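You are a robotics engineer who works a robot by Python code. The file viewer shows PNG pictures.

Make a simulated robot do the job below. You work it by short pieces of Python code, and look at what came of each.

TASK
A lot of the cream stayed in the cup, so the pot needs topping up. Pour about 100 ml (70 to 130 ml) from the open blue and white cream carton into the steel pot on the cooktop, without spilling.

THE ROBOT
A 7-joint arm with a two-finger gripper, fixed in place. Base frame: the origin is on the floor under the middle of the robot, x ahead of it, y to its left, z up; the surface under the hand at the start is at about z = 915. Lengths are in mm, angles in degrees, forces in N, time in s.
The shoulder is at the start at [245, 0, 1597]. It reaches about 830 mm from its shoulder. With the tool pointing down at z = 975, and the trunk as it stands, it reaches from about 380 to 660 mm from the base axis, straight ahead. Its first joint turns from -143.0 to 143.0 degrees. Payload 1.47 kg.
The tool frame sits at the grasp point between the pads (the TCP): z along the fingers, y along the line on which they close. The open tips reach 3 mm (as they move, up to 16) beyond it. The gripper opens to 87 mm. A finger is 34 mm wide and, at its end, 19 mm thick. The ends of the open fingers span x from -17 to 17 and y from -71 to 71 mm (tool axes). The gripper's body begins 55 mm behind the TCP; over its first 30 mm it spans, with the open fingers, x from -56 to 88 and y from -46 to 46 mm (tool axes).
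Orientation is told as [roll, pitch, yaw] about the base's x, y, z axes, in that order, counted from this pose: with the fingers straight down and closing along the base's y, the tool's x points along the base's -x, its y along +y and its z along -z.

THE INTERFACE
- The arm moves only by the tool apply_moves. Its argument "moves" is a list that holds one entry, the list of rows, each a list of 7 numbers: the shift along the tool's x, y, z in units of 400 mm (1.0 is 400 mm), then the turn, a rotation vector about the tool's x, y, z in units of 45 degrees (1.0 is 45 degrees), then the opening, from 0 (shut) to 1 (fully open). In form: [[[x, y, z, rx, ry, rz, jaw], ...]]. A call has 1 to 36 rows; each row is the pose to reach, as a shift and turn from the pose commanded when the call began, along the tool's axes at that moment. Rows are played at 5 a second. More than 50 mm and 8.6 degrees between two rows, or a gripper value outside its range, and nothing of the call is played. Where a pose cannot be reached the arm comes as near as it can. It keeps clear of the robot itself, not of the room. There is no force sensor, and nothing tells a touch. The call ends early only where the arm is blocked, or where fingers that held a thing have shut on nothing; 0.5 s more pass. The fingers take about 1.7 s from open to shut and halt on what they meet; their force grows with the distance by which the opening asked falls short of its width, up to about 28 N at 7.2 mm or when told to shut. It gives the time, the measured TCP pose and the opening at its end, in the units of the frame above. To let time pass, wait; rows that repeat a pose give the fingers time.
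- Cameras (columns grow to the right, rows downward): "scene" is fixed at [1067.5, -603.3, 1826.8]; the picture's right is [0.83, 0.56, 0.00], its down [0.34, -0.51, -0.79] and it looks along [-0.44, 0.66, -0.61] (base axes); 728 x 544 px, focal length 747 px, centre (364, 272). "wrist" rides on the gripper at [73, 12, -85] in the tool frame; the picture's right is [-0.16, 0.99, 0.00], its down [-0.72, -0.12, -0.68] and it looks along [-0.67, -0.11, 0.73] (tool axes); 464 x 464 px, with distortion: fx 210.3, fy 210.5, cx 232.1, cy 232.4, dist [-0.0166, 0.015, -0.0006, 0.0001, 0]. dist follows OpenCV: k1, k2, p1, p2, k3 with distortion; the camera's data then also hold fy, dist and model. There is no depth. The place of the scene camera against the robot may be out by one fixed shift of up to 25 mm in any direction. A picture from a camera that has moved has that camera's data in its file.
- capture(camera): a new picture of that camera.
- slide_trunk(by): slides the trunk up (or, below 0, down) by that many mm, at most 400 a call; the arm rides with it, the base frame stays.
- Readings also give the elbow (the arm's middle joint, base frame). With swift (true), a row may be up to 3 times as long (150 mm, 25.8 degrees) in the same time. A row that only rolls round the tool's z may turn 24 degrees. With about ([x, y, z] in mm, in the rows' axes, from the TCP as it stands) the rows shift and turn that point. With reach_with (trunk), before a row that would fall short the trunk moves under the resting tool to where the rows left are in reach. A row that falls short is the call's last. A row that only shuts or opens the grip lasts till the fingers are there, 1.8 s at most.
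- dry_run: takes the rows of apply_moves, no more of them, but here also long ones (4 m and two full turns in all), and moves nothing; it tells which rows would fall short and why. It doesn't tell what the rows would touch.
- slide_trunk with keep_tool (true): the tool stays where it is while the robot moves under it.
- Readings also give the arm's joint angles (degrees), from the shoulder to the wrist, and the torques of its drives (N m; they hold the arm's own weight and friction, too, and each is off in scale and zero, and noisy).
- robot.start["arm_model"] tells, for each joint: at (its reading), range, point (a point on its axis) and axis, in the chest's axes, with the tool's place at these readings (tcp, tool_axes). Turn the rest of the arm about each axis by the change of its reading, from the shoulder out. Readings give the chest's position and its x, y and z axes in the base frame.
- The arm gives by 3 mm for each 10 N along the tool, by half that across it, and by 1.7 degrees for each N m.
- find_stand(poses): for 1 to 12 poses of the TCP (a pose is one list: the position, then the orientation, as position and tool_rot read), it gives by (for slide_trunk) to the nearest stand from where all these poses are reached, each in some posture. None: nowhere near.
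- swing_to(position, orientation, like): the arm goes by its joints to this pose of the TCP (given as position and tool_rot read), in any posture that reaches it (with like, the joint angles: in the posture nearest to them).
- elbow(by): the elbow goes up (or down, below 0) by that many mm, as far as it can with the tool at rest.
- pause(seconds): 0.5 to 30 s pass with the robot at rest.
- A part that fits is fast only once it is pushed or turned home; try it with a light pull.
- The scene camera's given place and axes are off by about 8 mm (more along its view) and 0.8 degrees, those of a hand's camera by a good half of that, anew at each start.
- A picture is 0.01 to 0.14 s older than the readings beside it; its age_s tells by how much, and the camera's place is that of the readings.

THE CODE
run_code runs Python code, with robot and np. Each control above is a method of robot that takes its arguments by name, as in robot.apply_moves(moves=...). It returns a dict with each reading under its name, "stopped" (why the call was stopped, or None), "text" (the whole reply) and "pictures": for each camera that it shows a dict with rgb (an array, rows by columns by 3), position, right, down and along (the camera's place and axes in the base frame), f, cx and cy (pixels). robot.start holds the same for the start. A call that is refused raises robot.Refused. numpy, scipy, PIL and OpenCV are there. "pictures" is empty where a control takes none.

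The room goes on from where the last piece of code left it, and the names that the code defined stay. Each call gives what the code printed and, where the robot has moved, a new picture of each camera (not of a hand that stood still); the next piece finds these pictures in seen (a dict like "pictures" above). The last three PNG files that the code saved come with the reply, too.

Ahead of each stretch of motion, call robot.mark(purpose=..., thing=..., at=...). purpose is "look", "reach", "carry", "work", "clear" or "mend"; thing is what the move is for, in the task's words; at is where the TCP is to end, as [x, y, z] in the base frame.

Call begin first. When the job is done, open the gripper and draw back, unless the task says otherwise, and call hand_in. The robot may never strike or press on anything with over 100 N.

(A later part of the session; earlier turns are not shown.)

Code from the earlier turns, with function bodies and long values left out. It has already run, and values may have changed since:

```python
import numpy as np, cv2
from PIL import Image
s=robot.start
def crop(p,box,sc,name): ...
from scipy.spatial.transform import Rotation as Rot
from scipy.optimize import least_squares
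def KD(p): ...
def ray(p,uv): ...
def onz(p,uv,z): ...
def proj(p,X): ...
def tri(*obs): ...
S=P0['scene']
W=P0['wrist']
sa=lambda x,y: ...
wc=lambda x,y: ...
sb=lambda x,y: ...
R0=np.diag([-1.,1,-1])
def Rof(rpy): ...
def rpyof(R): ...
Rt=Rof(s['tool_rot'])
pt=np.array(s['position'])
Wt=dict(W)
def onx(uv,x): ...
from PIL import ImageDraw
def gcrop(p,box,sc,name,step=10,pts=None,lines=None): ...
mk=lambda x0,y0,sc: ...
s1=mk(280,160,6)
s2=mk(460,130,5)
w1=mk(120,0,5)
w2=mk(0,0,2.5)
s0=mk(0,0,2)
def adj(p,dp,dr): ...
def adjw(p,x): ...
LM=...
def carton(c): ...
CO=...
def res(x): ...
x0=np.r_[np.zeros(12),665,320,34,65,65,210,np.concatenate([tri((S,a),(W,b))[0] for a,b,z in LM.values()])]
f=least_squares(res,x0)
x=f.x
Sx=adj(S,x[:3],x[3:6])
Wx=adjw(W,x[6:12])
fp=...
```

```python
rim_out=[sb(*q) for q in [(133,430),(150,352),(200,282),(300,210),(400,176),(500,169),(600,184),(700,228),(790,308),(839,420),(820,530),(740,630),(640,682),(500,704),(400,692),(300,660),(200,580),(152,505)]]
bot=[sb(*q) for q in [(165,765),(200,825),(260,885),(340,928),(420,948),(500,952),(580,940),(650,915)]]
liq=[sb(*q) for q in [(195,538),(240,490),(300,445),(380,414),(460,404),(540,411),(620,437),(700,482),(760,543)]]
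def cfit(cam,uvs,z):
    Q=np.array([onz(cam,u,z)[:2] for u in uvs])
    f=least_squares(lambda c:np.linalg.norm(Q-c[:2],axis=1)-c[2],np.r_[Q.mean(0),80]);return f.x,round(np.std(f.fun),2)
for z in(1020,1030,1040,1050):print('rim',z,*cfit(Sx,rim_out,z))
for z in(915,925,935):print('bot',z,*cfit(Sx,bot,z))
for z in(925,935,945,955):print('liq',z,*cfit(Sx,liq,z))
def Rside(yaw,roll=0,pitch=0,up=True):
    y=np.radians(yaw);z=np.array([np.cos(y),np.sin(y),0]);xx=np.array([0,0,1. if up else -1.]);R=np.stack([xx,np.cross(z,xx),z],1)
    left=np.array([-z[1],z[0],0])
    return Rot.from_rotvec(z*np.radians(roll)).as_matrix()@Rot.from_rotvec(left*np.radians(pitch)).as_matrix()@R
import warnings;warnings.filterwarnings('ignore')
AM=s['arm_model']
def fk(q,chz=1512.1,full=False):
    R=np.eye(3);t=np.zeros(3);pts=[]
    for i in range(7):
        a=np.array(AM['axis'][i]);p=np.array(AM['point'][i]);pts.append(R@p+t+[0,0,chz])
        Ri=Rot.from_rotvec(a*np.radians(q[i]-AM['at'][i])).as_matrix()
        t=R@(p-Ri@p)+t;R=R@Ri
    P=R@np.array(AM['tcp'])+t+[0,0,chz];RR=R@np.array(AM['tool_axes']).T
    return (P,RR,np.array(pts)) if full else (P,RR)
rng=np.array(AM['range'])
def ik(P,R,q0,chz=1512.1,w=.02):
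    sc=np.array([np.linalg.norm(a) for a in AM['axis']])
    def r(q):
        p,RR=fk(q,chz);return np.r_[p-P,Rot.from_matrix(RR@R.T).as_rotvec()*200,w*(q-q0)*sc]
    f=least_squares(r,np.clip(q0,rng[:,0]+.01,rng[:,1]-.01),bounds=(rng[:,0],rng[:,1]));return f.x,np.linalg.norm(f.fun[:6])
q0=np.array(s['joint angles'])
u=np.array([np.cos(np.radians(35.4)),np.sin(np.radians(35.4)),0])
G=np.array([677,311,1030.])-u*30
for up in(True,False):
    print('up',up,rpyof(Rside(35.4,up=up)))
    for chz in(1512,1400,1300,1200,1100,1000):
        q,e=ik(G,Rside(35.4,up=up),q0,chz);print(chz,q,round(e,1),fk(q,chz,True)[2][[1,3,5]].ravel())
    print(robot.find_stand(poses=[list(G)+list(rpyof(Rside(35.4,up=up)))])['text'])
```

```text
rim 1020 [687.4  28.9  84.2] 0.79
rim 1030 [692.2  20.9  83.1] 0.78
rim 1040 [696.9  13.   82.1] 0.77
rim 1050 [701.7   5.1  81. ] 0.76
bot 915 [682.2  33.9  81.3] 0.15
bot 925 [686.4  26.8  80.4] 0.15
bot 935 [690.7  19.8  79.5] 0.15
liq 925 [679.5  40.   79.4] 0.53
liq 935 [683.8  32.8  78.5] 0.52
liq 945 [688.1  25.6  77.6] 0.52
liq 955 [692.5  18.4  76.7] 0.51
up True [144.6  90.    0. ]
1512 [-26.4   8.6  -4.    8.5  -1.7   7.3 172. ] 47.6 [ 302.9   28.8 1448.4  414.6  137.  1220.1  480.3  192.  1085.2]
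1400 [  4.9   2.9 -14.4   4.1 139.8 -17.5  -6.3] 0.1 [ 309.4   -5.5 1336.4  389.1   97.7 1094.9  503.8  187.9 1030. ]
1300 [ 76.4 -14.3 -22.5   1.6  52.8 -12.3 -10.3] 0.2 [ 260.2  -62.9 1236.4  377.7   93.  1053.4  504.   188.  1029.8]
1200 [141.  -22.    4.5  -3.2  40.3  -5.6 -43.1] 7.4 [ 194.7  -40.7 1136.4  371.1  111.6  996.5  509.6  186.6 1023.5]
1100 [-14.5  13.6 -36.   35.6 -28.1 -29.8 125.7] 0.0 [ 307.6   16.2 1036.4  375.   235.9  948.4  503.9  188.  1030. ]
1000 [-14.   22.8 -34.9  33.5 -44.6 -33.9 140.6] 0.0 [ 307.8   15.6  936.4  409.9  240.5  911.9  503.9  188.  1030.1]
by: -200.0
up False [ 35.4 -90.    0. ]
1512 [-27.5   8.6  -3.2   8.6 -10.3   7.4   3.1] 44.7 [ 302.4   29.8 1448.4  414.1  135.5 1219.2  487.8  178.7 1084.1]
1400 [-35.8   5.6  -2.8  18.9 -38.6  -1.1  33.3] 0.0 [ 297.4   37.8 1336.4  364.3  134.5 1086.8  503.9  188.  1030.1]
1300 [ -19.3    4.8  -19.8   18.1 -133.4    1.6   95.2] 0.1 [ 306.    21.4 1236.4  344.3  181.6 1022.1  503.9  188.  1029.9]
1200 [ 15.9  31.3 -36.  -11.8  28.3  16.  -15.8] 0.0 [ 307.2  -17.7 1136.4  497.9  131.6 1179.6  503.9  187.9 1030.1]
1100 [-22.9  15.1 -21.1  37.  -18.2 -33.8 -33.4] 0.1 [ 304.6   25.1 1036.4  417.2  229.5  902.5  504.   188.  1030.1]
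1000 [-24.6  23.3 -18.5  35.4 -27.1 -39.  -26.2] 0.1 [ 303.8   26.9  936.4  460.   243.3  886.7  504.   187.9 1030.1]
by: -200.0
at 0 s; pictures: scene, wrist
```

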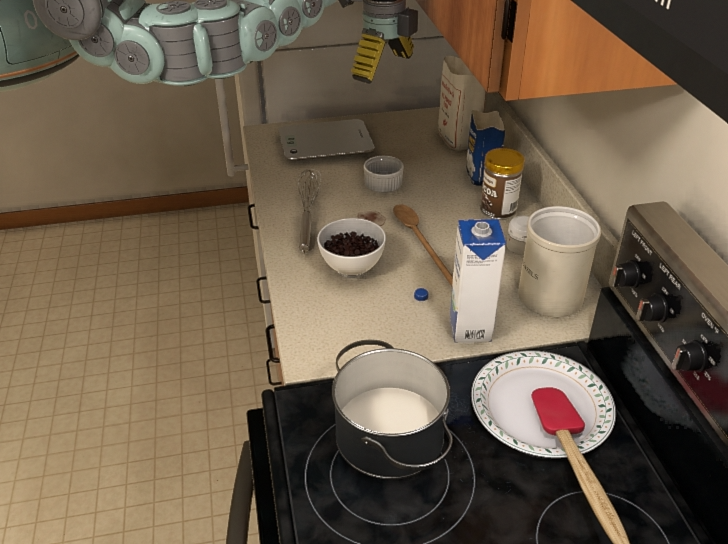

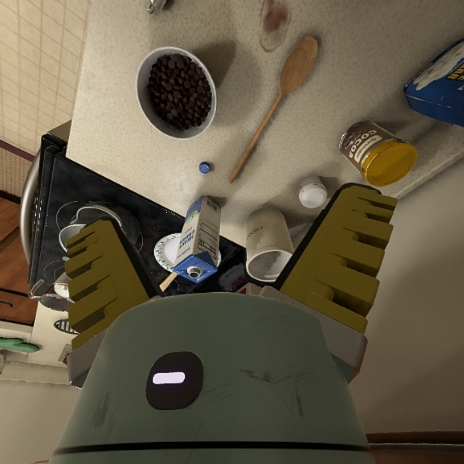

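```python
from scipy.spatial.transform import Slerp
cur={'P':pt.copy(),'R':Rof([0,0,0])}
def rows_of(path,P=None,R=None):
    P=cur['P'] if P is None else P;R=cur['R'] if R is None else R
    return [[*(R.T@(p-P)/400),*(np.degrees(Rot.from_matrix(R.T@r).as_rotvec())/45),float(j)] for p,r,j in path]
ease=lambda t:(1-np.cos(np.pi*t))/2
def seg(Pa,Ra,Pb,Rb,n,ja,jb=None,ctrl=None,e=ease):
    jb=ja if jb is None else jb
    sl=Slerp([0,1],Rot.from_matrix([Ra,Rb]));out=[]
    for i in range(1,n+1):
        t=float(np.clip(e(i/n),0,1))
        p=Pa+(Pb-Pa)*t if ctrl is None else (1-t)**2*Pa+2*t*(1-t)*ctrl+t*t*Pb
        out.append((p,sl(t).as_matrix(),ja+(jb-ja)*t))
    return out
def sim(path,q,chz,every=3):
    for i,(p,r,j) in enumerate(path):
        q,e=ik(p,r,q,chz,w=.1)
        if i%every==every-1 or i==len(path)-1:print(i,p,q,round(e,1),fk(q,chz,True)[2][[2,3]].ravel())
    return q
Rg=Rside(35.4,up=False);C0=np.array([677,311,1035.])
POT=np.array([685,31,1018.])
for dz in(130,200):
    print('dz',dz)
    Ppre=C0-u*95
    p1=seg(pt,cur['R'],Ppre+[0,0,dz],Rg,18,1)
    q=sim(p1,q0,1512,6)
    Pg=C0-u*18
    p2=seg(Ppre,Rg,Pg,Rg,6,1);q=sim(p2,q,1512-dz,6)
    lipT=np.array([-103,-11,18.])
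    def pourpose(th,yaw,h,d=25):
        R=Rside(yaw,roll=th,up=False);rt=np.array([np.sin(np.radians(yaw)),-np.cos(np.radians(yaw)),0])
        return POT+[0,0,h]-rt*d-R@lipT,R
    Pa,Ra=pourpose(25,15,150,50)
    q=sim(seg(Pg,Rg,Pa,Ra,12,0),q,1512-dz,4)
    q=sim([(*pourpose(th,15,h),0) for th,h in zip(np.linspace(25,95,15),np.linspace(150,50,15))],q,1512-dz,3)
    r=robot.dry_run(moves=[rows_of(p1+[(p+[0,0,dz],r,j) for p,r,j in p2])]);print(r['text'],r.keys())
```

```text
dz 130
5 [ 462.6  386.  1267.1] [-18.8  37.  -36.   -4.9  -1.3 -23.2  84.4] 5.0 [ 377.7   67.9 1480.2  360.2  246.  1531.7]
11 [ 553.9  299.3 1199. ] [  22.9    5.1  -36.   -17.  -164.   -33.9  121.1] 46.6 [ 334.6  -14.5 1362.8  445.8  127.6 1317.1]
17 [ 599.6  256.  1165. ] [ -28.1   14.9   -8.5  -17.  -164.   -39.   172. ] 63.9 [ 346.9   78.8 1385.2  451.3  195.1 1284. ]
5 [ 662.3  300.6 1035. ] [ -26.3   17.7   -9.4  -17.  -164.   -35.2  172. ] 36.4 [ 357.1   79.4 1265.2  473.1  202.8 1187.8]
3 [ 657.   257.  1046.1] [ -13.9   16.3  -14.5  -17.  -164.   -37.6  172. ] 44.7 [ 367.4   52.5 1259.9  484.2  173.1 1179.5]
7 [ 646.2  169.9 1068.2] [  14.5   13.   -26.   -17.  -164.   -39.   166.9] 73.1 [ 367.    -9.4 1249.4  496.9  106.1 1182.7]
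11 [ 640.8  126.3 1079.3] [  26.3   11.4  -29.8  -17.  -164.   -39.   165.3] 88.3 [ 357.3  -31.5 1245.1  498.8   74.8 1187.2]
2 [ 643.5  116.3 1075.7] [  29.    10.9  -30.5  -17.  -164.   -38.9  172. ] 91.6 [ 354.1  -35.8 1243.8  498.4   67.5 1187.4]
5 [ 638.9  133.5 1074.5] [  38.3    8.5  -35.5  -17.  -164.   -36.3  172. ] 90.3 [ 339.2  -47.  1238.4  490.4   54.4 1199.4]
8 [ 635.8  145.1 1077.3] [  40.     6.6  -36.   -17.  -164.   -36.3  172. ] 102.4 [ 331.4  -44.4 1234.9  482.2   56.5 1193.1]
11 [ 634.4  150.3 1082.4] [  44.9    4.4  -36.   -17.  -164.   -34.9  172. ] 130.8 [ 320.3  -44.6 1232.   475.3   46.9 1184.5]
14 [ 634.8  148.7 1087.9] [ 141.   -13.3  -11.2  -16.5 -164.    -4.9   96.4] 56.9 [ 252.6  -21.5 1250.4  361.2  -23.2 1099.2]
would fall short: row 4, 5, 6, 7, 8, 9, 10, 11, 12, 13, 14, 15, 16, 17, 18, 19, 20, 21, 22, 23, 24 (row 4: joint 3, 6 at its end (1 is at the shoulder); short by 10.0 mm and 4.0 degrees; another posture of the arm reaches the last pose; with reach_with the robot looks for a place from which the rows are in reach) dict_keys(['stopped', 'text', 'would fall short', 'pictures'])
dz 200
5 [ 462.6  386.  1284.6] [-17.3  37.  -36.   -2.9  -0.6 -26.1  82.7] 12.7 [ 379.5   64.4 1480.2  366.7  242.9 1531.7]
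11 [ 553.9  299.3 1251.5] [-23.3  25.8 -36.  -17.  -92.7 -25.8 159.2] 80.2 [ 375.4   79.6 1429.3  363.8  264.4 1449.7]
17 [ 599.6  256.  1235. ] [  20.    11.6  -36.   -17.  -164.   -34.6  131.1] 82.3 [ 360.8  -19.2 1375.6  476.4  124.2 1348.3]
5 [ 662.3  300.6 1035. ] [  18.4   16.4  -34.9  -17.  -164.   -30.3  142.1] 32.6 [ 377.   -21.2 1190.6  497.3  120.1 1174.9]
3 [ 657.   257.  1046.1] [  23.7   14.7  -36.   -17.  -164.   -32.3  143.8] 46.7 [ 369.4  -31.  1184.6  497.3  103.1 1167.2]
7 [ 646.2  169.9 1068.2] [  30.3   12.3  -36.   -17.  -164.   -36.9  152.3] 83.5 [ 357.8  -41.  1177.6  498.2   78.8 1152.6]
11 [ 640.8  126.3 1079.3] [  34.2   11.5  -36.   -17.  -164.   -38.7  157.1] 101.0 [ 352.2  -46.9 1175.4  499.5   63.7 1147.7]
2 [ 643.5  116.3 1075.7] [  35.9   11.6  -36.   -17.  -164.   -38.2  167.2] 103.4 [ 351.1  -50.1 1175.6  501.5   56.1 1148.2]
5 [ 638.9  133.5 1074.5] [  34.    10.3  -36.   -17.  -164.   -39.   172. ] 101.8 [ 348.3  -43.9 1172.2  493.7   68.2 1140.8]
8 [ 635.8  145.1 1077.3] [  34.1    8.9  -36.   -17.  -164.   -39.   172. ] 121.8 [ 343.5  -40.7 1169.1  486.9   72.6 1133.5]
11 [ 634.4  150.3 1082.4] [  32.1    7.1  -36.   -15.3 -164.   -39.   172. ] 155.8 [ 338.5  -33.2 1165.7  474.7   87.1 1125.1]
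14 [ 634.8  148.7 1087.9] [   0.3   -1.8  -36.    24.4 -149.5    7.6  172. ] 8.5 [ 301.4   21.2 1160.1  330.2  195.3 1100.6]
would fall short: row 4, 5, 6, 7, 8, 9, 10, 11, 12, 13, 14, 15, 16, 17, 18, 19, 20, 21, 22, 23, 24 (row 4: joint 3, 6 at its end (1 is at the shoulder); short by 8.0 mm and 3.0 degrees; another posture of the arm reaches the last pose; with reach_with the robot looks for a place from which the rows are in reach) dict_keys(['stopped', 'text', 'would fall short', 'pictures'])
at 0 s; pictures: scene, wrist
```

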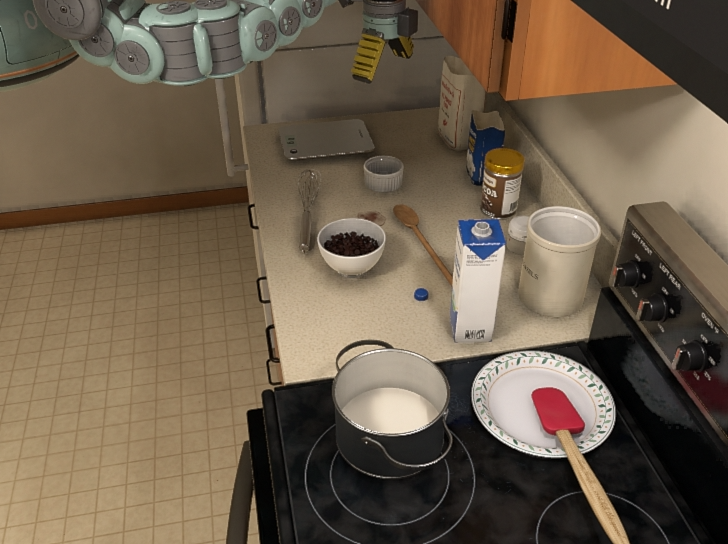

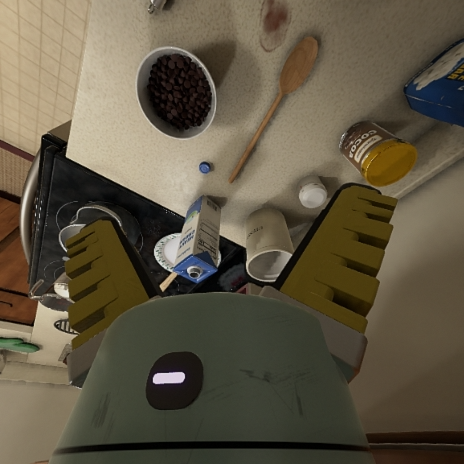

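```python
def ikc(P,R,q0,chz,wq=(1,1,1,1,1,1,.3)):
    mid=rng.mean(1);half=(rng[:,1]-rng[:,0])/2
    def r(q):
        p,RR=fk(q,chz);return np.r_[p-P,Rot.from_matrix(RR@R.T).as_rotvec()*200,2*np.array(wq)*(q-mid)/half]
    f=least_squares(r,np.clip(q0,rng[:,0]+.01,rng[:,1]-.01),bounds=(rng[:,0],rng[:,1]));return f.x,np.linalg.norm(f.fun[:6])
qn=np.array([-35,3,0,22,0,3,0.])
for dz in(110,130,160,200):
    chz=1512-dz;print('dz',dz)
    q,e=ikc(Ppre,Rg,qn,chz);print('pre',q,round(e,1),fk(q,chz,True)[2][[2,3]].ravel())
    q=sim(seg(Ppre,Rg,Pg,Rg,6,1),q,chz,6)
    Pa,Ra=pourpose(25,10,150,40)
    q=sim(seg(Pg,Rg,Pa,Ra,12,0,ctrl=Pg+[0,0,130]),q,chz,4)
    q=sim([(*pourpose(th,10,h),0) for th,h in zip(np.linspace(25,95,15),np.linspace(150,50,15))],q,chz,5)
```

```text
dz 110
pre [-26.2   0.3   4.1  25.   44.3  -4.4 -35.2] 0.0 [ 294.8   48.5 1249.7  339.    41.3 1068.9]
5 [ 662.3  300.6 1035. ] [-39.2   6.6   7.9  18.1  31.7  -1.  -16.7] 0.1 [ 304.8   76.5 1254.9  407.1   95.2 1100.4]
3 [ 661.6  289.3 1086.5] [-14.3   3.6  -9.7  24.5  26.8  -8.1 -37.7] 0.2 [ 318.5   41.  1251.3  366.7  116.2 1087.9]
7 [ 656.   199.  1108.7] [ -1.6  -1.2 -15.5  29.6  26.5 -11.8 -35.2] 0.0 [ 303.6   23.1 1249.8  324.6  118.2 1091.1]
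11 [ 651.   120.  1079.3] [  6.9  -2.8  -8.7  29.9  36.9 -10.7 -25.6] 0.0 [ 298.9   15.2 1250.6  313.    68.4 1072.7]
4 [ 648.9  131.9 1074.4] [  7.7  -3.   -9.4  28.4  44.9  -9.5 -16.1] 0.0 [ 298.2   14.5 1250.8  311.9   72.4 1074.3]
9 [ 645.5  151.5 1078.8] [  8.3  -3.5 -11.9  27.1  53.5  -8.8  -5.5] 0.0 [ 296.3   14.2 1251.1  309.5   86.8 1080.2]
14 [ 645.3  152.6 1087.9] [ 12.8  -4.5 -14.3  26.3  62.4 -10.    4.9] 0.0 [ 292.8   11.2 1252.1  307.6   97.6 1087.8]
dz 130
pre [-17.6  -0.    1.5  24.8  65.7  -6.5 -61.3] 0.0 [ 300.1   40.1 1229.7  334.7   41.2 1046.7]
5 [ 662.3  300.6 1035. ] [-31.6   6.2   6.   19.7  50.3  -3.3 -38.5] 0.2 [ 312.9   67.  1234.3  408.4   81.4 1075.1]
3 [ 661.6  289.3 1086.5] [ -2.6   1.9 -16.1  23.3  44.6  -9.7 -68.3] 0.3 [ 317.6   24.8 1230.1  361.9  124.4 1079.1]
7 [ 656.   199.  1108.7] [ 10.1  -4.2 -22.8  28.2  43.2 -14.1 -67. ] 0.0 [ 293.6   13.2 1231.8  321.4  141.4 1099.6]
11 [ 651.   120.  1079.3] [ 20.7  -5.6 -16.1  28.5  55.2 -14.4 -59.5] 0.0 [ 289.3    6.2 1233.4  312.3  101.9 1075.3]
4 [ 648.9  131.9 1074.4] [ 21.5  -6.  -16.7  26.5  63.5 -13.5 -51.9] 0.0 [ 287.4    6.4 1234.1  309.7  106.1 1078.4]
9 [ 645.5  151.5 1078.8] [ 22.1  -7.2 -19.5  24.8  70.4 -13.4 -42.6] 0.0 [ 282.8    7.9 1235.9  306.6  122.8 1091.3]
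14 [ 645.3  152.6 1087.9] [ 28.2  -9.8 -24.   24.6  66.8 -16.6 -26.7] 0.1 [ 273.6    9.1 1241.2  310.5  144.  1118.3]
dz 160
pre [-14.5  -1.   -4.8  30.   37.1 -12.2 -41.4] 0.0 [ 297.7   35.8 1199.8  313.2   71.1 1017.6]
5 [ 662.3  300.6 1035. ] [-17.8   4.7  -5.2  24.2  33.1  -9.3 -40.3] 0.0 [ 320.8   46.9 1202.4  383.9  101.6 1036. ]
3 [ 661.6  289.3 1086.5] [-10.6   2.9 -17.2  28.3  16.9 -13.7 -41.1] 0.1 [ 317.9   35.5 1200.7  354.   147.5 1056.4]
7 [ 656.   199.  1108.7] [ -3.   -0.8 -22.3  33.2  15.4 -16.9 -36.6] 0.0 [ 304.7   24.7 1199.8  325.7  154.6 1068. ]
11 [ 651.   120.  1079.3] [  8.6  -3.4 -16.1  33.8  27.6 -16.8 -27.7] 0.0 [ 296.9   13.9 1201.   317.4  109.8 1042.8]
4 [ 648.9  131.9 1074.4] [ 10.8  -4.4 -18.3  32.4  33.8 -15.8 -19. ] 0.0 [ 292.8   12.8 1202.   312.5  120.4 1051.3]
9 [ 645.5  151.5 1078.8] [ 12.1  -5.7 -22.4  31.   39.6 -15.4  -9.1] 0.0 [ 287.1   13.  1203.6  307.7  140.5 1069.5]
14 [ 645.3  152.6 1087.9] [ 16.4  -7.6 -26.3  30.3  44.8 -16.9   1.9] 0.0 [ 280.2   12.1 1206.6  309.6  155.1 1091.1]
dz 200
pre [-25.8   0.3  -1.7  34.4  12.5 -16.6 -11.6] 0.0 [ 295.1   48.1 1159.7  322.9   73.9  977.4]
5 [ 662.3  300.6 1035. ] [-26.9   5.4  -2.5  28.7  10.5 -14.1 -12.7] 0.0 [ 315.2   59.7 1163.3  382.3  111.9  997.6]
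3 [ 661.6  289.3 1086.5] [-26.7   6.1  -8.8  32.2  -3.4 -18.7  -8.6] 0.1 [ 318.    60.8 1164.2  370.6  148.9 1008.8]
7 [ 656.   199.  1108.7] [-19.    4.1 -14.8  37.   -8.6 -22.2  -7.1] 0.6 [ 317.    47.6 1161.7  350.5  155.  1013.3]
11 [ 651.   120.  1079.3] [  3.9  -1.7 -20.   37.   15.5 -21.3 -23.3] 0.0 [ 302.9   17.7 1160.   331.4  134.  1017.5]
4 [ 648.9  131.9 1074.4] [  6.3  -3.3 -23.7  35.7  21.1 -20.  -15.6] 0.0 [ 296.5   15.9 1161.   322.8  148.6 1033. ]
9 [ 645.5  151.5 1078.8] [  6.6  -4.8 -28.7  34.4  24.9 -19.1  -4.9] 0.0 [ 289.8   16.5 1162.5  315.1  169.  1058.6]
14 [ 645.3  152.6 1087.9] [  9.5  -6.6 -33.3  33.8  29.4 -20.    6.7] 0.0 [ 282.7   15.5 1164.9  317.3  180.3 1085.4]
at 0 s; pictures: none, as the robot has not moved
```

```python
Pup=Ppre+[0,0,130]
qp,e=ikc(Pup,Rg,np.array([-28,1,0,25,10,-3,0.]),1512,wq=(1,1,1,1,2.5,1,.3));print(qp,e)
pj=[]
for t in ease(np.linspace(0,1,21)[1:]):
    P,R,pts=fk(q0+(qp-q0)*t,1512,True);R=Rot.from_matrix(R).as_matrix();pj.append((P,R,1));print(round(t,2),P,np.round(R[:,2],2).tolist(),pts[3],pts[5],'d to carton',round(np.linalg.norm(P[:2]-C0[:2])),'into counter',round((P[0]+P[1]-511)*.707))
print(robot.dry_run(moves=[rows_of(pj)])['text'])
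for z in(1350,1380,1410):
    a=onz(Sx,s0(1012,200),z);b=onz(Sx,s0(1350,170),z);print(z,a,(a[0]+a[1]-511)*.707,b,(b[0]+b[1]-511)*.707)
```

```text
[-34.5  -0.2   2.5  28.7   2.1  -8.    3.1] 0.020296860832882204
0.01 [ 418.7  432.8 1300.6] [-0.01, 0.02, -1.0] [ 397.7  271.1 1483. ] [ 419.9  429.4 1483. ] d to carton 286 into counter 241
0.02 [ 422.   440.7 1296.9] [-0.02, 0.06, -1.0] [ 401.3  271.4 1477.2] [ 426.2  429.2 1478.9] d to carton 286 into counter 249
0.05 [ 428.1  452.8 1290.8] [-0.05, 0.13, -0.99] [ 406.9  271.5 1467.3] [ 436.5  428.5 1471.4] d to carton 286 into counter 261
0.1 [ 438.   467.7 1282.5] [-0.07, 0.23, -0.97] [ 413.9  271.  1453. ] [ 450.2  426.5 1459.8] d to carton 286 into counter 279
0.15 [ 452.8  483.3 1271.9] [-0.07, 0.33, -0.94] [ 421.1  269.4 1434.2] [ 466.3  422.5 1443.3] d to carton 283 into counter 301
0.21 [ 473.1  496.8 1258.6] [-0.06, 0.45, -0.89] [ 427.6  266.1 1411. ] [ 483.6  415.4 1421.5] d to carton 276 into counter 324
0.27 [ 498.8  504.8 1242.2] [-0.01, 0.55, -0.83] [ 432.2  260.2 1384. ] [ 500.3  404.4 1394.4] d to carton 263 into counter 348
0.35 [ 528.3  504.6 1222.8] [0.08, 0.63, -0.77] [ 433.7  251.2 1354.2] [ 514.4  388.8 1363.1] d to carton 244 into counter 369
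0.42 [ 559.1  494.  1201.3] [0.19, 0.69, -0.7] [ 431.5  238.7 1323. ] [ 524.4  368.6 1329.1] d to carton 218 into counter 383
0.5 [ 587.6  473.  1179.7] [0.32, 0.71, -0.63] [ 425.3  222.6 1292.2] [ 529.1  344.2 1294.8] d to carton 185 into counter 389
0.58 [ 610.9  443.4 1160.8] [0.45, 0.7, -0.56] [ 415.4  203.4 1263.5] [ 528.3  316.6 1262.5] d to carton 148 into counter 384
0.65 [ 626.9  408.8 1146.8] [0.57, 0.67, -0.48] [ 402.6  181.9 1238.4] [ 522.5  287.5 1234.2] d to carton 110 into counter 371
0.73 [ 635.   373.2 1139.1] [0.67, 0.63, -0.39] [ 387.9  159.  1217.8] [ 512.8  258.5 1211.1] d to carton 75 into counter 352
0.79 [ 635.9  340.3 1137.5] [0.74, 0.6, -0.31] [ 372.7  136.1 1202.1] [ 500.9  231.2 1193.7] d to carton 50 into counter 329
0.85 [ 631.4  312.4 1140.7] [0.79, 0.58, -0.22] [ 358.2  114.6 1191.1] [ 488.2  207.  1181.5] d to carton 46 into counter 306
0.9 [ 623.6  290.5 1146.7] [0.81, 0.57, -0.15] [ 345.3   95.5 1184. ] [ 476.1  186.7 1173.6] d to carton 57 into counter 285
0.95 [ 614.8  274.6 1153.5] [0.82, 0.57, -0.08] [ 334.7   79.7 1180. ] [ 465.6  170.7 1168.9] d to carton 72 into counter 267
0.98 [ 606.9  263.9 1159.5] [0.82, 0.57, -0.04] [ 326.9   68.  1177.9] [ 457.6  159.3 1166.5] d to carton 84 into counter 254
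0.99 [ 601.5  257.9 1163.6] [0.82, 0.58, -0.01] [ 322.2   60.9 1177.1] [ 452.6  152.5 1165.3] d to carton 92 into counter 246
1.0 [ 599.6  256.  1165. ] [0.82, 0.58, 0.0] [ 320.6   58.5 1176.9] [ 450.9  150.3 1165. ] d to carton 95 into counter 244
every row is in reach
1350 [ 687.1  320.5 1350. ] 351.09310650837375 [ 870.8  500.7 1350. ] 608.3419822706243
1380 [ 711.6  260.8 1380. ] 326.1953976426697 [ 883.3  429.3 1380. ] 566.7342262665177
1410 [ 736.1  201.1 1410. ] 301.29768877696586 [ 895.9  357.8 1410. ] 525.1264702624112
at 0 s; pictures: scene, wrist
```

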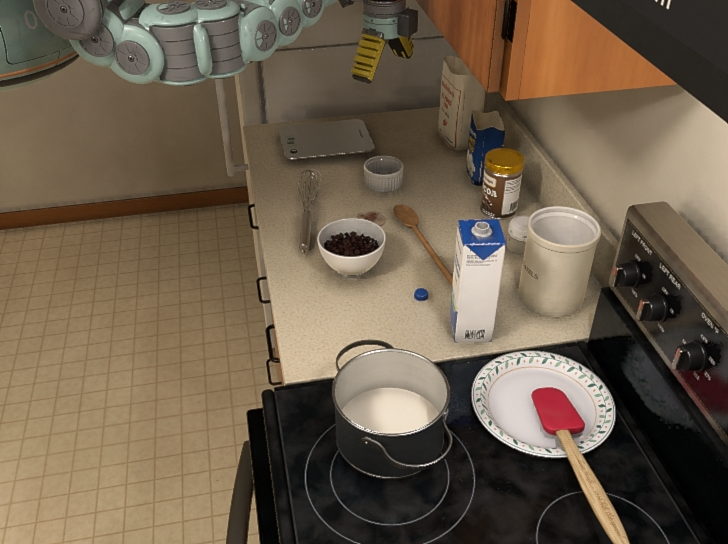

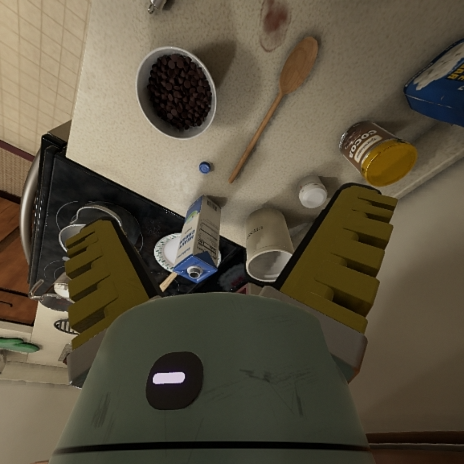

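```python
scj=np.array([np.linalg.norm(a) for a in AM['axis']])
ts=np.linspace(0,1,19)
def qpath(c,t):
    c=c.reshape(3,7);return q0+(qp-q0)*t+sum(c[k]*np.sin((k+1)*np.pi*t) for k in range(3))/scj
def rr(c):
    r=[];Ps=[];Rs=[]
    for t in ts:
        q=qpath(c,t);P,R,pts=fk(q,1512,True);Ps.append(P);Rs.append(R)
        m=3*np.sin(np.pi*t)
        r+=list(10*np.maximum(0,q-rng[:,1]+m))+list(10*np.maximum(0,rng[:,0]+m-q))
        r+=list(.25*(P-(pt+(Pup-pt)*t)))
        r.append(2*max(0,(pts[5][0]+pts[5][1]-511)*.707-250))
    for a,b in zip(Rs[:-1],Rs[1:]):r+=list(Rot.from_matrix(a.T@b).as_rotvec()*150)
    return np.r_[r,(c.reshape(3,7)*np.array([[.4],[.9],[1.6]])).ravel()]
c=least_squares(rr,np.zeros(21)).x
pj=[]
for t in ease(np.linspace(0,1,23)[1:]):
    q=qpath(c,t);P,R,pts=fk(q,1512,True);R=Rot.from_matrix(R).as_matrix();pj.append((P,R,1-.14*t));print(round(t,2),q,P,np.round(R[:,2],2).tolist(),round(np.linalg.norm(P[:2]-C0[:2])),round((pts[5][0]+pts[5][1]-511)*.707))
pj[-1]=(Pup,Rg,.86)
print(max(np.degrees(Rot.from_matrix(a[1].T@b[1]).magnitude()) for a,b in zip(pj[:-1],pj[1:])))
print(robot.dry_run(moves=[rows_of(pj)])['text'])
```

```text
0.01 [-27.5  30.  -27.4   7.1  -0.7 -39.3  81.8] [ 419.7  430.7 1298.8] [0.01, 0.01, -1.0] 284 238
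0.02 [-27.3  29.  -28.2   7.5  -5.4 -39.2  80.1] [ 425.6  432.1 1290.1] [0.04, 0.01, -1.0] 279 238
0.05 [-27.1  27.4 -29.3   8.3 -13.1 -39.   77.3] [ 434.3  434.  1277.6] [0.09, 0.02, -1.0] 272 238
0.08 [-27.1  25.3 -30.8   9.4 -23.5 -38.7  73.4] [ 444.6  435.8 1264.5] [0.15, 0.04, -0.99] 264 236
0.12 [-27.5  22.9 -32.3  10.9 -35.8 -38.4  68.1] [ 455.8  436.6 1254.3] [0.22, 0.07, -0.97] 254 232
0.17 [-28.9  20.5 -33.5  12.9 -49.  -37.8  61.3] [ 467.7  434.4 1249. ] [0.3, 0.09, -0.95] 243 226
0.23 [-31.7  18.2 -34.   15.4 -61.6 -37.1  52.8] [ 479.7  426.5 1247.3] [0.38, 0.11, -0.92] 229 216
0.29 [-36.2  16.4 -33.5  18.4 -71.9 -36.   42.8] [ 489.8  412.  1246.2] [0.46, 0.12, -0.88] 213 202
0.36 [-41.8  14.9 -31.8  21.7 -78.4 -34.6  32.1] [ 496.8  393.2 1243. ] [0.53, 0.13, -0.84] 198 183
0.43 [-47.3  13.5 -29.2  25.1 -80.2 -32.7  22. ] [ 502.6  374.  1236.5] [0.61, 0.15, -0.78] 185 161
0.5 [-51.3  11.9 -26.3  28.1 -77.1 -30.6  13.7] [ 511.3  356.4 1227.4] [0.69, 0.18, -0.7] 172 140
0.57 [-52.8   9.8 -23.3  30.4 -69.9 -28.2   8.1] [ 524.8  340.2 1217.2] [0.76, 0.23, -0.61] 155 123
0.64 [-51.9   7.3 -20.3  31.7 -60.  -25.5   5.2] [ 540.6  325.3 1207.1] [0.82, 0.27, -0.5] 137 110
0.71 [-49.2   5.  -17.2  32.2 -48.8 -22.7   4.2] [ 554.9  312.8 1197. ] [0.86, 0.32, -0.4] 122 100
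0.77 [-45.9   3.  -14.   32.1 -37.7 -19.9   4.1] [ 565.6  303.5 1187.1] [0.87, 0.38, -0.31] 112 92
0.83 [-42.7   1.6 -10.5  31.6 -27.5 -17.1   4.1] [ 573.6  296.2 1178.8] [0.87, 0.44, -0.23] 104 85
0.88 [-40.    0.8  -7.   30.9 -18.7 -14.5   4.1] [ 580.2  289.  1172.7] [0.86, 0.49, -0.16] 99 80
0.92 [-38.    0.3  -3.8  30.1 -11.3 -12.3   3.8] [ 586.3  280.8 1168.8] [0.84, 0.53, -0.1] 96 75
0.95 [-36.4   0.1  -1.1  29.5  -5.5 -10.5   3.6] [ 591.8  271.9 1166.7] [0.83, 0.55, -0.05] 94 71
0.98 [-35.3  -0.1   0.9  29.1  -1.3  -9.1   3.3] [ 596.   263.8 1165.6] [0.82, 0.57, -0.02] 94 67
0.99 [-34.7  -0.2   2.1  28.8   1.3  -8.3   3.2] [ 598.7  258.  1165.1] [0.82, 0.58, -0.01] 95 65
1.0 [-34.5  -0.2   2.5  28.7   2.1  -8.    3.1] [ 599.6  256.  1165. ] [0.82, 0.58, 0.0] 95 64
7.598122000806932
every row is in reach
at 0 s; pictures: scene, wrist
```

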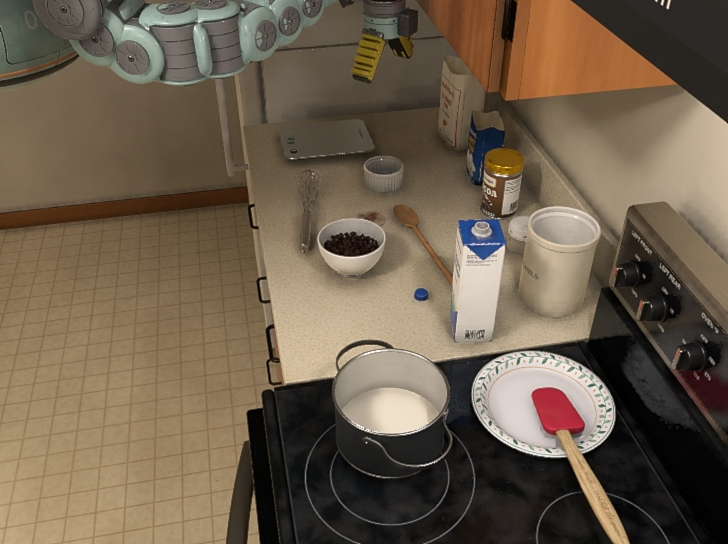

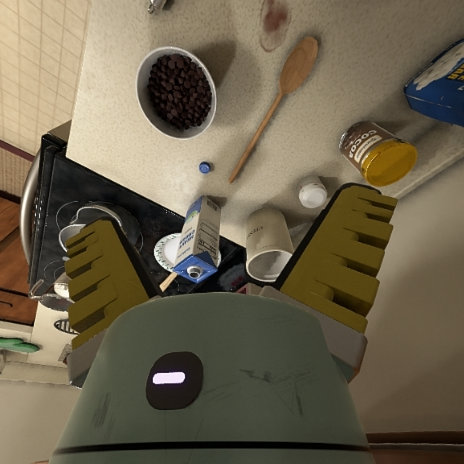

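```python
def go(path,**k):
    r=robot.apply_moves(moves=[rows_of(path)],**k)
    print(r['text'])
    cur['P'],cur['R']=np.array(path[-1][0],float),path[-1][1]
    Rm=Rof(r['tool_rot']);print('err',np.array(r['position'])-cur['P'],np.round(np.degrees(Rot.from_matrix(Rm@cur['R'].T).as_rotvec()),2).tolist(),'stopped',r['stopped'])
    return r
robot.mark(purpose='reach',thing='cream carton',at=[float(v) for v in Pup])
r1=go(pj)
```

```text
time_s: 5.3
position: [598.9, 256.4, 1165.2]
tool_rot: [102.4, -89.9, -66.7]
opening: 76.9
joint angles: [-33.8, -2.0, -1.5, 23.0, -28.5, 1.5, 25.6]
joint torques: [0.2, 7.1, 1.71, 3.8, 0.18, 1.52, 0.08]
elbow: [297.5, 41.7, 1174.2]
joints allow a turn about the tool's z of: [240.0, -230.0]
trunk travel left (down, up): [-887.0, 353.0]
chest position: [0.0, -0.3, 1511.8]
chest axes: [[1.0, 0.0, 0.0], [0.0, 1.0, 0.0], [0.0, 0.0, 1.0]]
err [-0.7  0.4  0.2] [0.09, 0.04, 0.3] stopped None
at 5 s; pictures: scene, wrist
```

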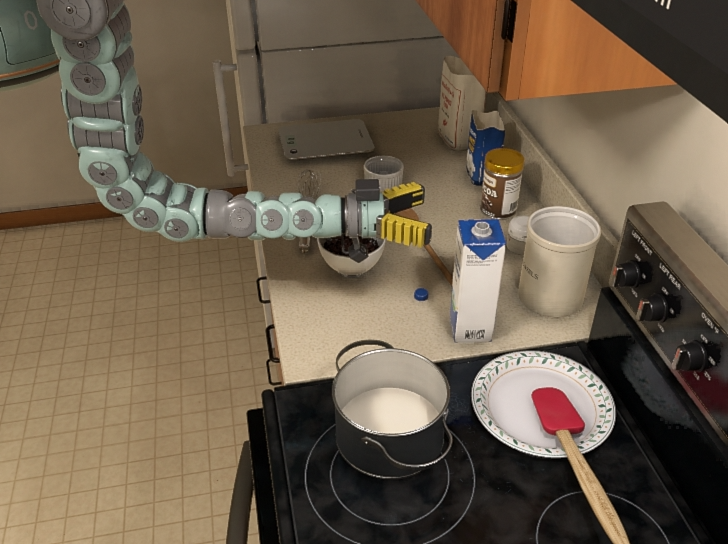

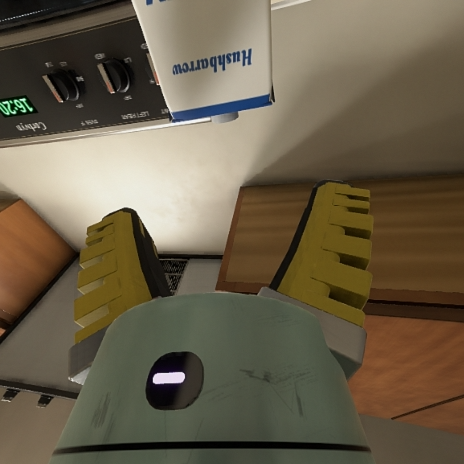

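```python
P1=dict(seen);W1=P1['wrist'];S1=P1['scene']
gcrop(W1,(120,0,300,140),6,'a.png'); gcrop(W1,(60,160,390,380),4,'b.png'); gcrop(S1,(300,160,520,290),6,'c.png')
print(fk(r1['joint angles'],1511.8)[0])
```

```text
[ 564.6  218.9 1096.6]
at 5 s; pictures: a.png, b.png, c.png
```

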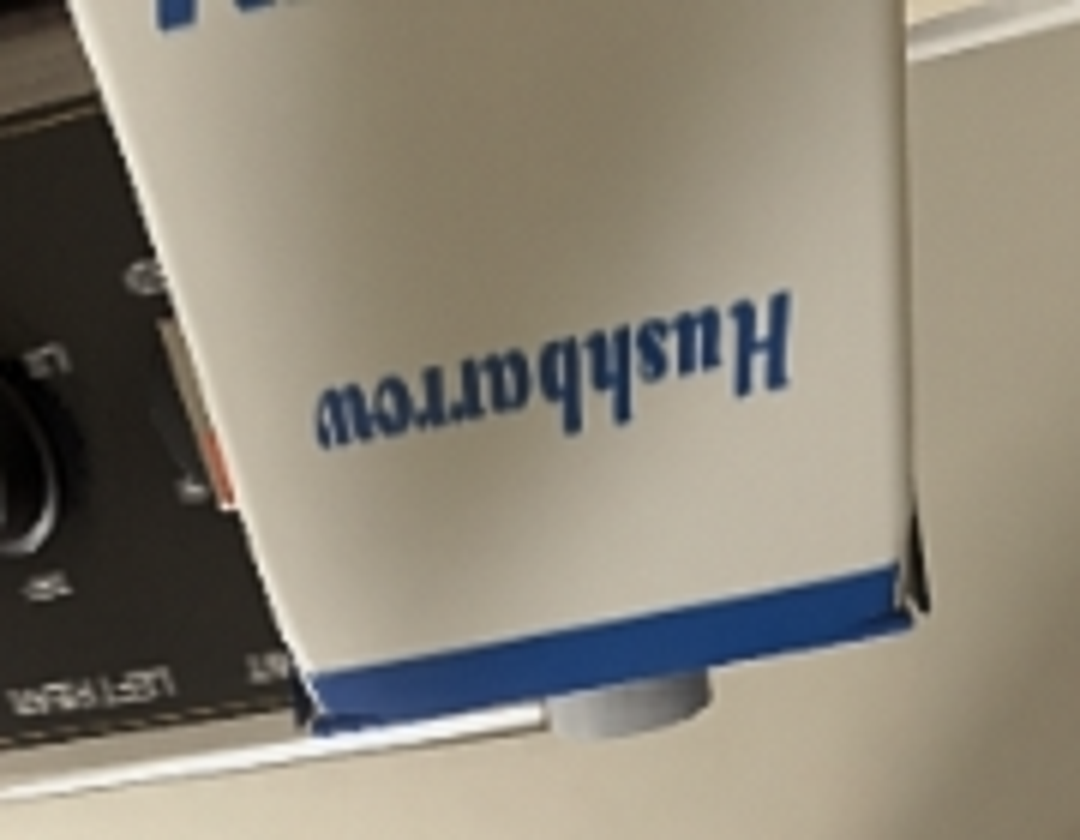

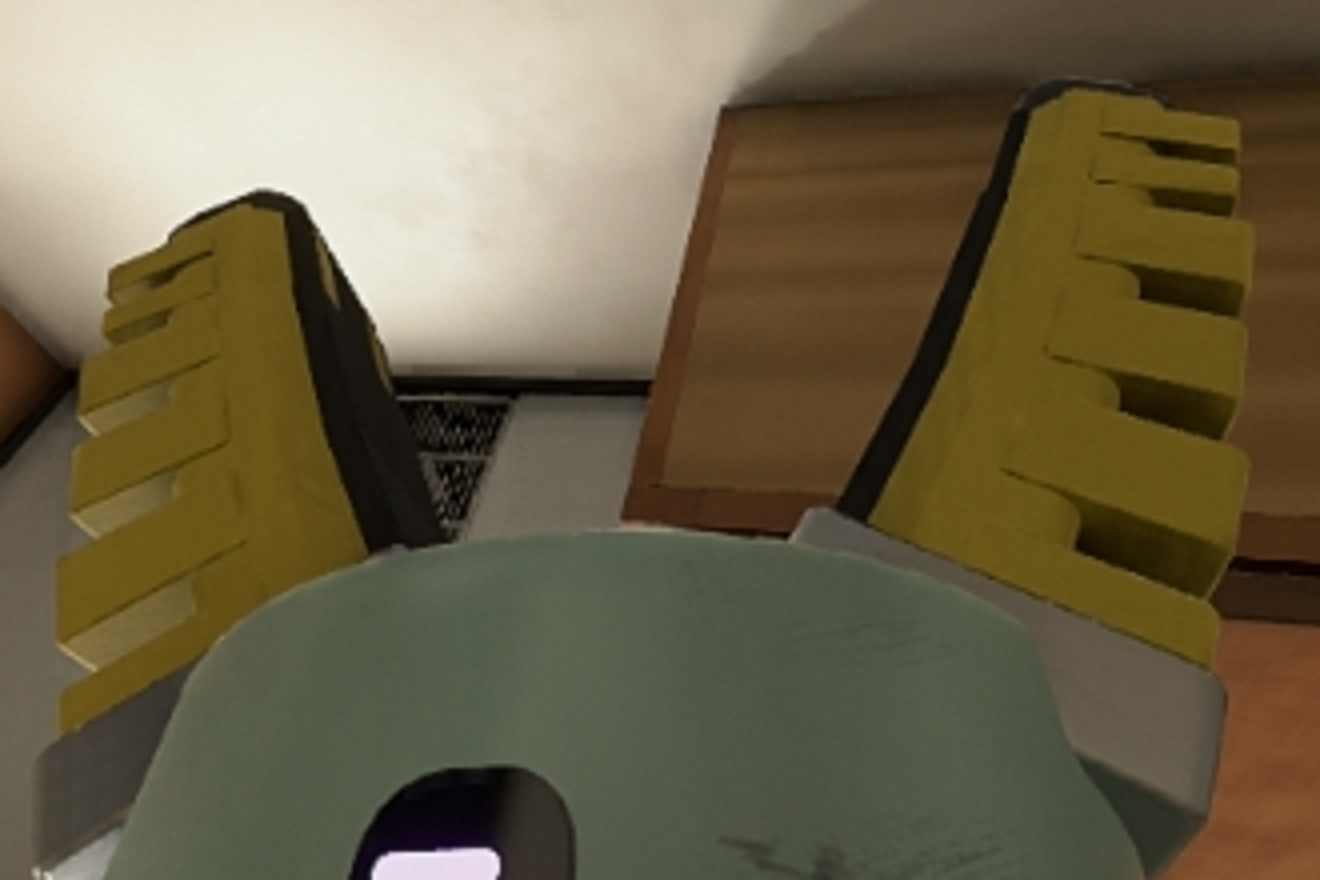

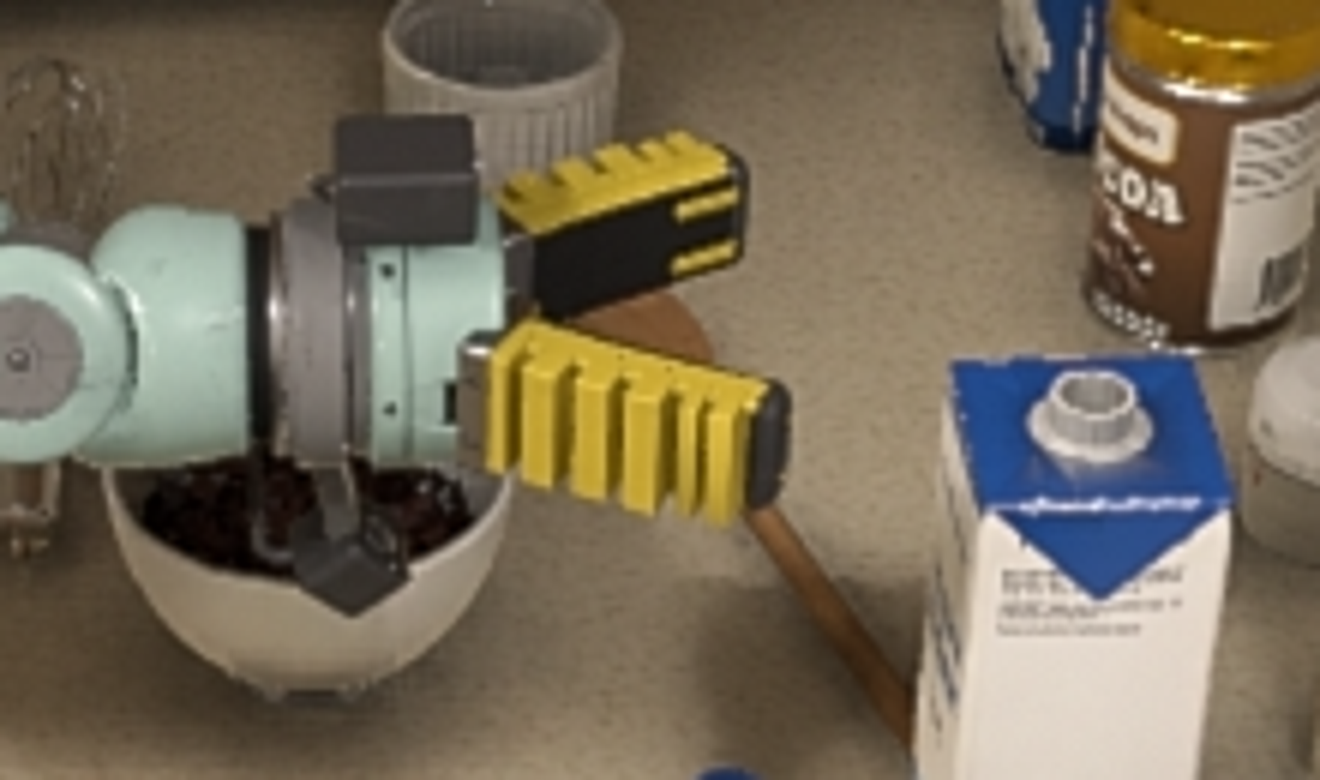

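```python
wb=mk(60,160,4);wa=mk(120,0,6);sc1=mk(300,160,6)
for n,q in {'R0':(835,508),'R1':(900,390),'R2':(945,295),'R3':(985,190),'R4':(1012,110),'R5':(1060,80),'R outer tip':(1240,122),'R outer base':(1215,665),'L0':(400,545),'L1':(352,420),'L2':(325,320),'L4':(303,210),'L5':(262,190),'L outer tip':(110,270),'L outer base':(62,735)}.items():
    print(n,onx(wb(*q),17))
def linedist(cam,A,B,uv):
    o,d=ray(cam,uv);n=np.cross(A-o,B-o);n/=np.linalg.norm(n);return n@d*cam['f']
def res2(x):
    r=list(res(x));C=carton(x[12:18]);Wy=adjw(W1,x[6:12])
    for ijk,uv in[((-1,1,1),wa(912,628)),((-1,-1,1),wa(322,737))]:r+=list((proj(Wy,C(*ijk))[0]-uv)/1.)
    for j,uv in[(1,wa(906,5)),(1,wa(910,400)),(-1,wa(70,5)),(-1,wa(243,520))]:r.append(linedist(Wy,C(-1,j,0),C(-1,j,1),uv)/.7)
    # finger symmetry in the tool frame
    Wq=adjw(Wt,x[6:12])
    def ox(uv):
        o,d=ray(Wq,uv);return o+d*(17-o[0])/d[0]
    for a,b in[(wb(1240,122),wb(110,270)),(w2(993,497),w2(165,600)),(wb(1215,665),wb(62,735))]:
        A,B=ox(a),ox(b);r+=[(A[1]+B[1])/1.5,(A[2]-B[2])/1.5]
    return np.array(r)
f=least_squares(res2,x);x2=f.x
print(np.round(x2[:12],2).tolist(),x2[12:18],f.cost);print(res2(x2)[-14:])
print(np.sqrt(np.diag(np.linalg.inv(f.jac.T@f.jac)))[:18])
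Sx=adj(S,x2[:3],x2[3:6])
R1=Rof(r1['tool_rot']);p1_=np.array(r1['position'])
print('scene-seen finger pts in tool frame (x=-17 plane)')
for q in[(686,132),(745,175),(788,390),(737,410)]:
    print(R1.T@(onz(Sx,sc1(*q),p1_[2]+17)-p1_))
o,d=ray(Sx,sc1(352,615));o=R1.T@(o-p1_);d=R1.T@d;print('cam corner',[o+d*(yy-o[1])/d[1] for yy in(0,12)])
```

```text
R0 [ 17.   14.1 -50.1]
R1 [ 17.   20.7 -39.7]
R2 [ 17.   26.5 -29.3]
R3 [ 17.   33.7 -14.8]
R4 [17.  40.2 -0.9]
R5 [17. 47.  4.]
R outer tip [17.  61.1 -8.8]
R outer base [ 17.   35.1 -63.1]
L0 [ 17.  -19.7 -50.1]
L1 [ 17.  -27.9 -36.7]
L2 [ 17.  -35.3 -22.6]
L4 [ 17.  -45.3  -1.7]
L5 [ 17.  -53.2   4.2]
L outer tip [ 17.  -67.6  -9. ]
L outer base [ 17.  -41.1 -62.8]
[-1.24, 3.01, -9.79, -0.62, -0.17, -0.28, 3.03, 1.87, -4.42, -0.24, 0.09, -0.01] [678.  314.1  35.3  65.2  66.7 211.4] 13.511956751329517
[ 0.8  0.  -1.1  0.2 -0.5  0.2  0.5  0.2 -0.   0.2 -0.2  0.1  0.1 -0.2]
[5.7 5.5 5.7 0.2 0.2 0.2 0.6 1.8 1.3 0.2 0.2 0.2 1.2 1.  0.5 0.7 0.9 1. ]
scene-seen finger pts in tool frame (x=-17 plane)
[-16.9  65.5  -6.4]
[-16.9  43.2   7.3]
[-17.1 -56.9   8.3]
[-17.1 -65.   -5.2]
cam corner [array([ 94. ,   0. , -99.2]), array([103.3,  12. , -99. ])]
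at 5 s; pictures: none, as the robot has not moved
```

```python
Wq=adjw(Wt,x2[6:12])
def ox(uv,xx=17):
    o,d=ray(Wq,uv);return o+d*(xx-o[0])/d[0]
for n,q in {'R0':(835,508),'R1':(900,390),'R2':(945,295),'R3':(985,190),'R4':(1012,110),'R5':(1060,80)}.items():print(n,ox(wb(*q)))
robot.mark(purpose='reach',thing='cream carton',at=[float(v) for v in Ppre])
r2=robot.slide_trunk(by=-130);print(r2['text'])
cur['P']=cur['P']+[0,0,-130]
```

```text
R0 [ 17.   17.5 -54.3]
R1 [ 17.   24.2 -43.6]
R2 [ 17.   30.1 -33.1]
R3 [ 17.   37.4 -18.5]
R4 [17.  43.9 -4.4]
R5 [17.  50.8  0.5]
time_s: 7.5
position: [599.4, 256.2, 1034.4]
tool_rot: [143.9, -90.0, -108.3]
opening: 76.9
joint angles: [-33.1, -2.0, -1.9, 22.9, -35.7, 1.6, 31.8]
joint torques: [0.1, 6.91, 1.28, 3.75, -0.02, 1.59, -0.01]
elbow: [293.8, 47.9, 1044.2]
trunk travel left (down, up): [-757.0, 483.0]
chest position: [0.9, 0.5, 1382.4]
chest axes: [[1.0, 0.0, 0.0], [0.0, 1.0, 0.0], [0.0, 0.0, 1.0]]
at 7 s; pictures: scene, wrist
```

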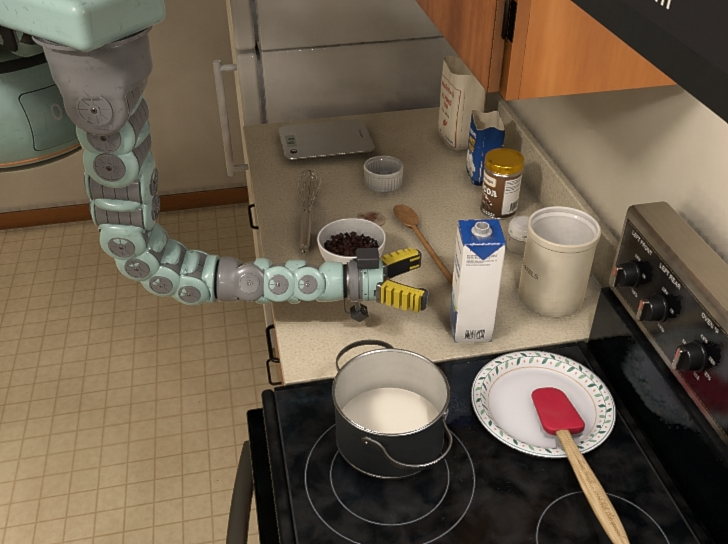

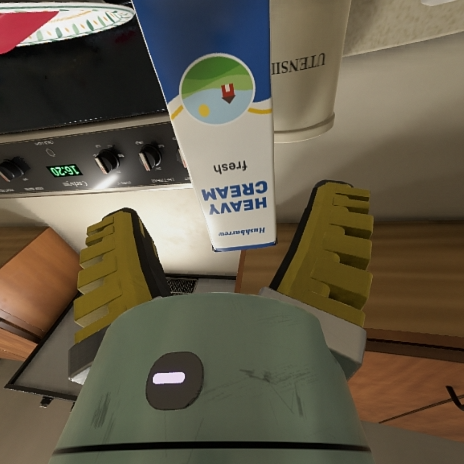

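```python
P2=dict(seen);W2=P2['wrist'];S2=P2['scene']
gcrop(W2,(180,150,290,260),9,'a.png'); gcrop(S2,(370,235,480,325),10,'b.png'); gcrop(W2,(120,0,290,130),6,'c.png')
```

```text
at 7 s; pictures: a.png, b.png, c.png
```

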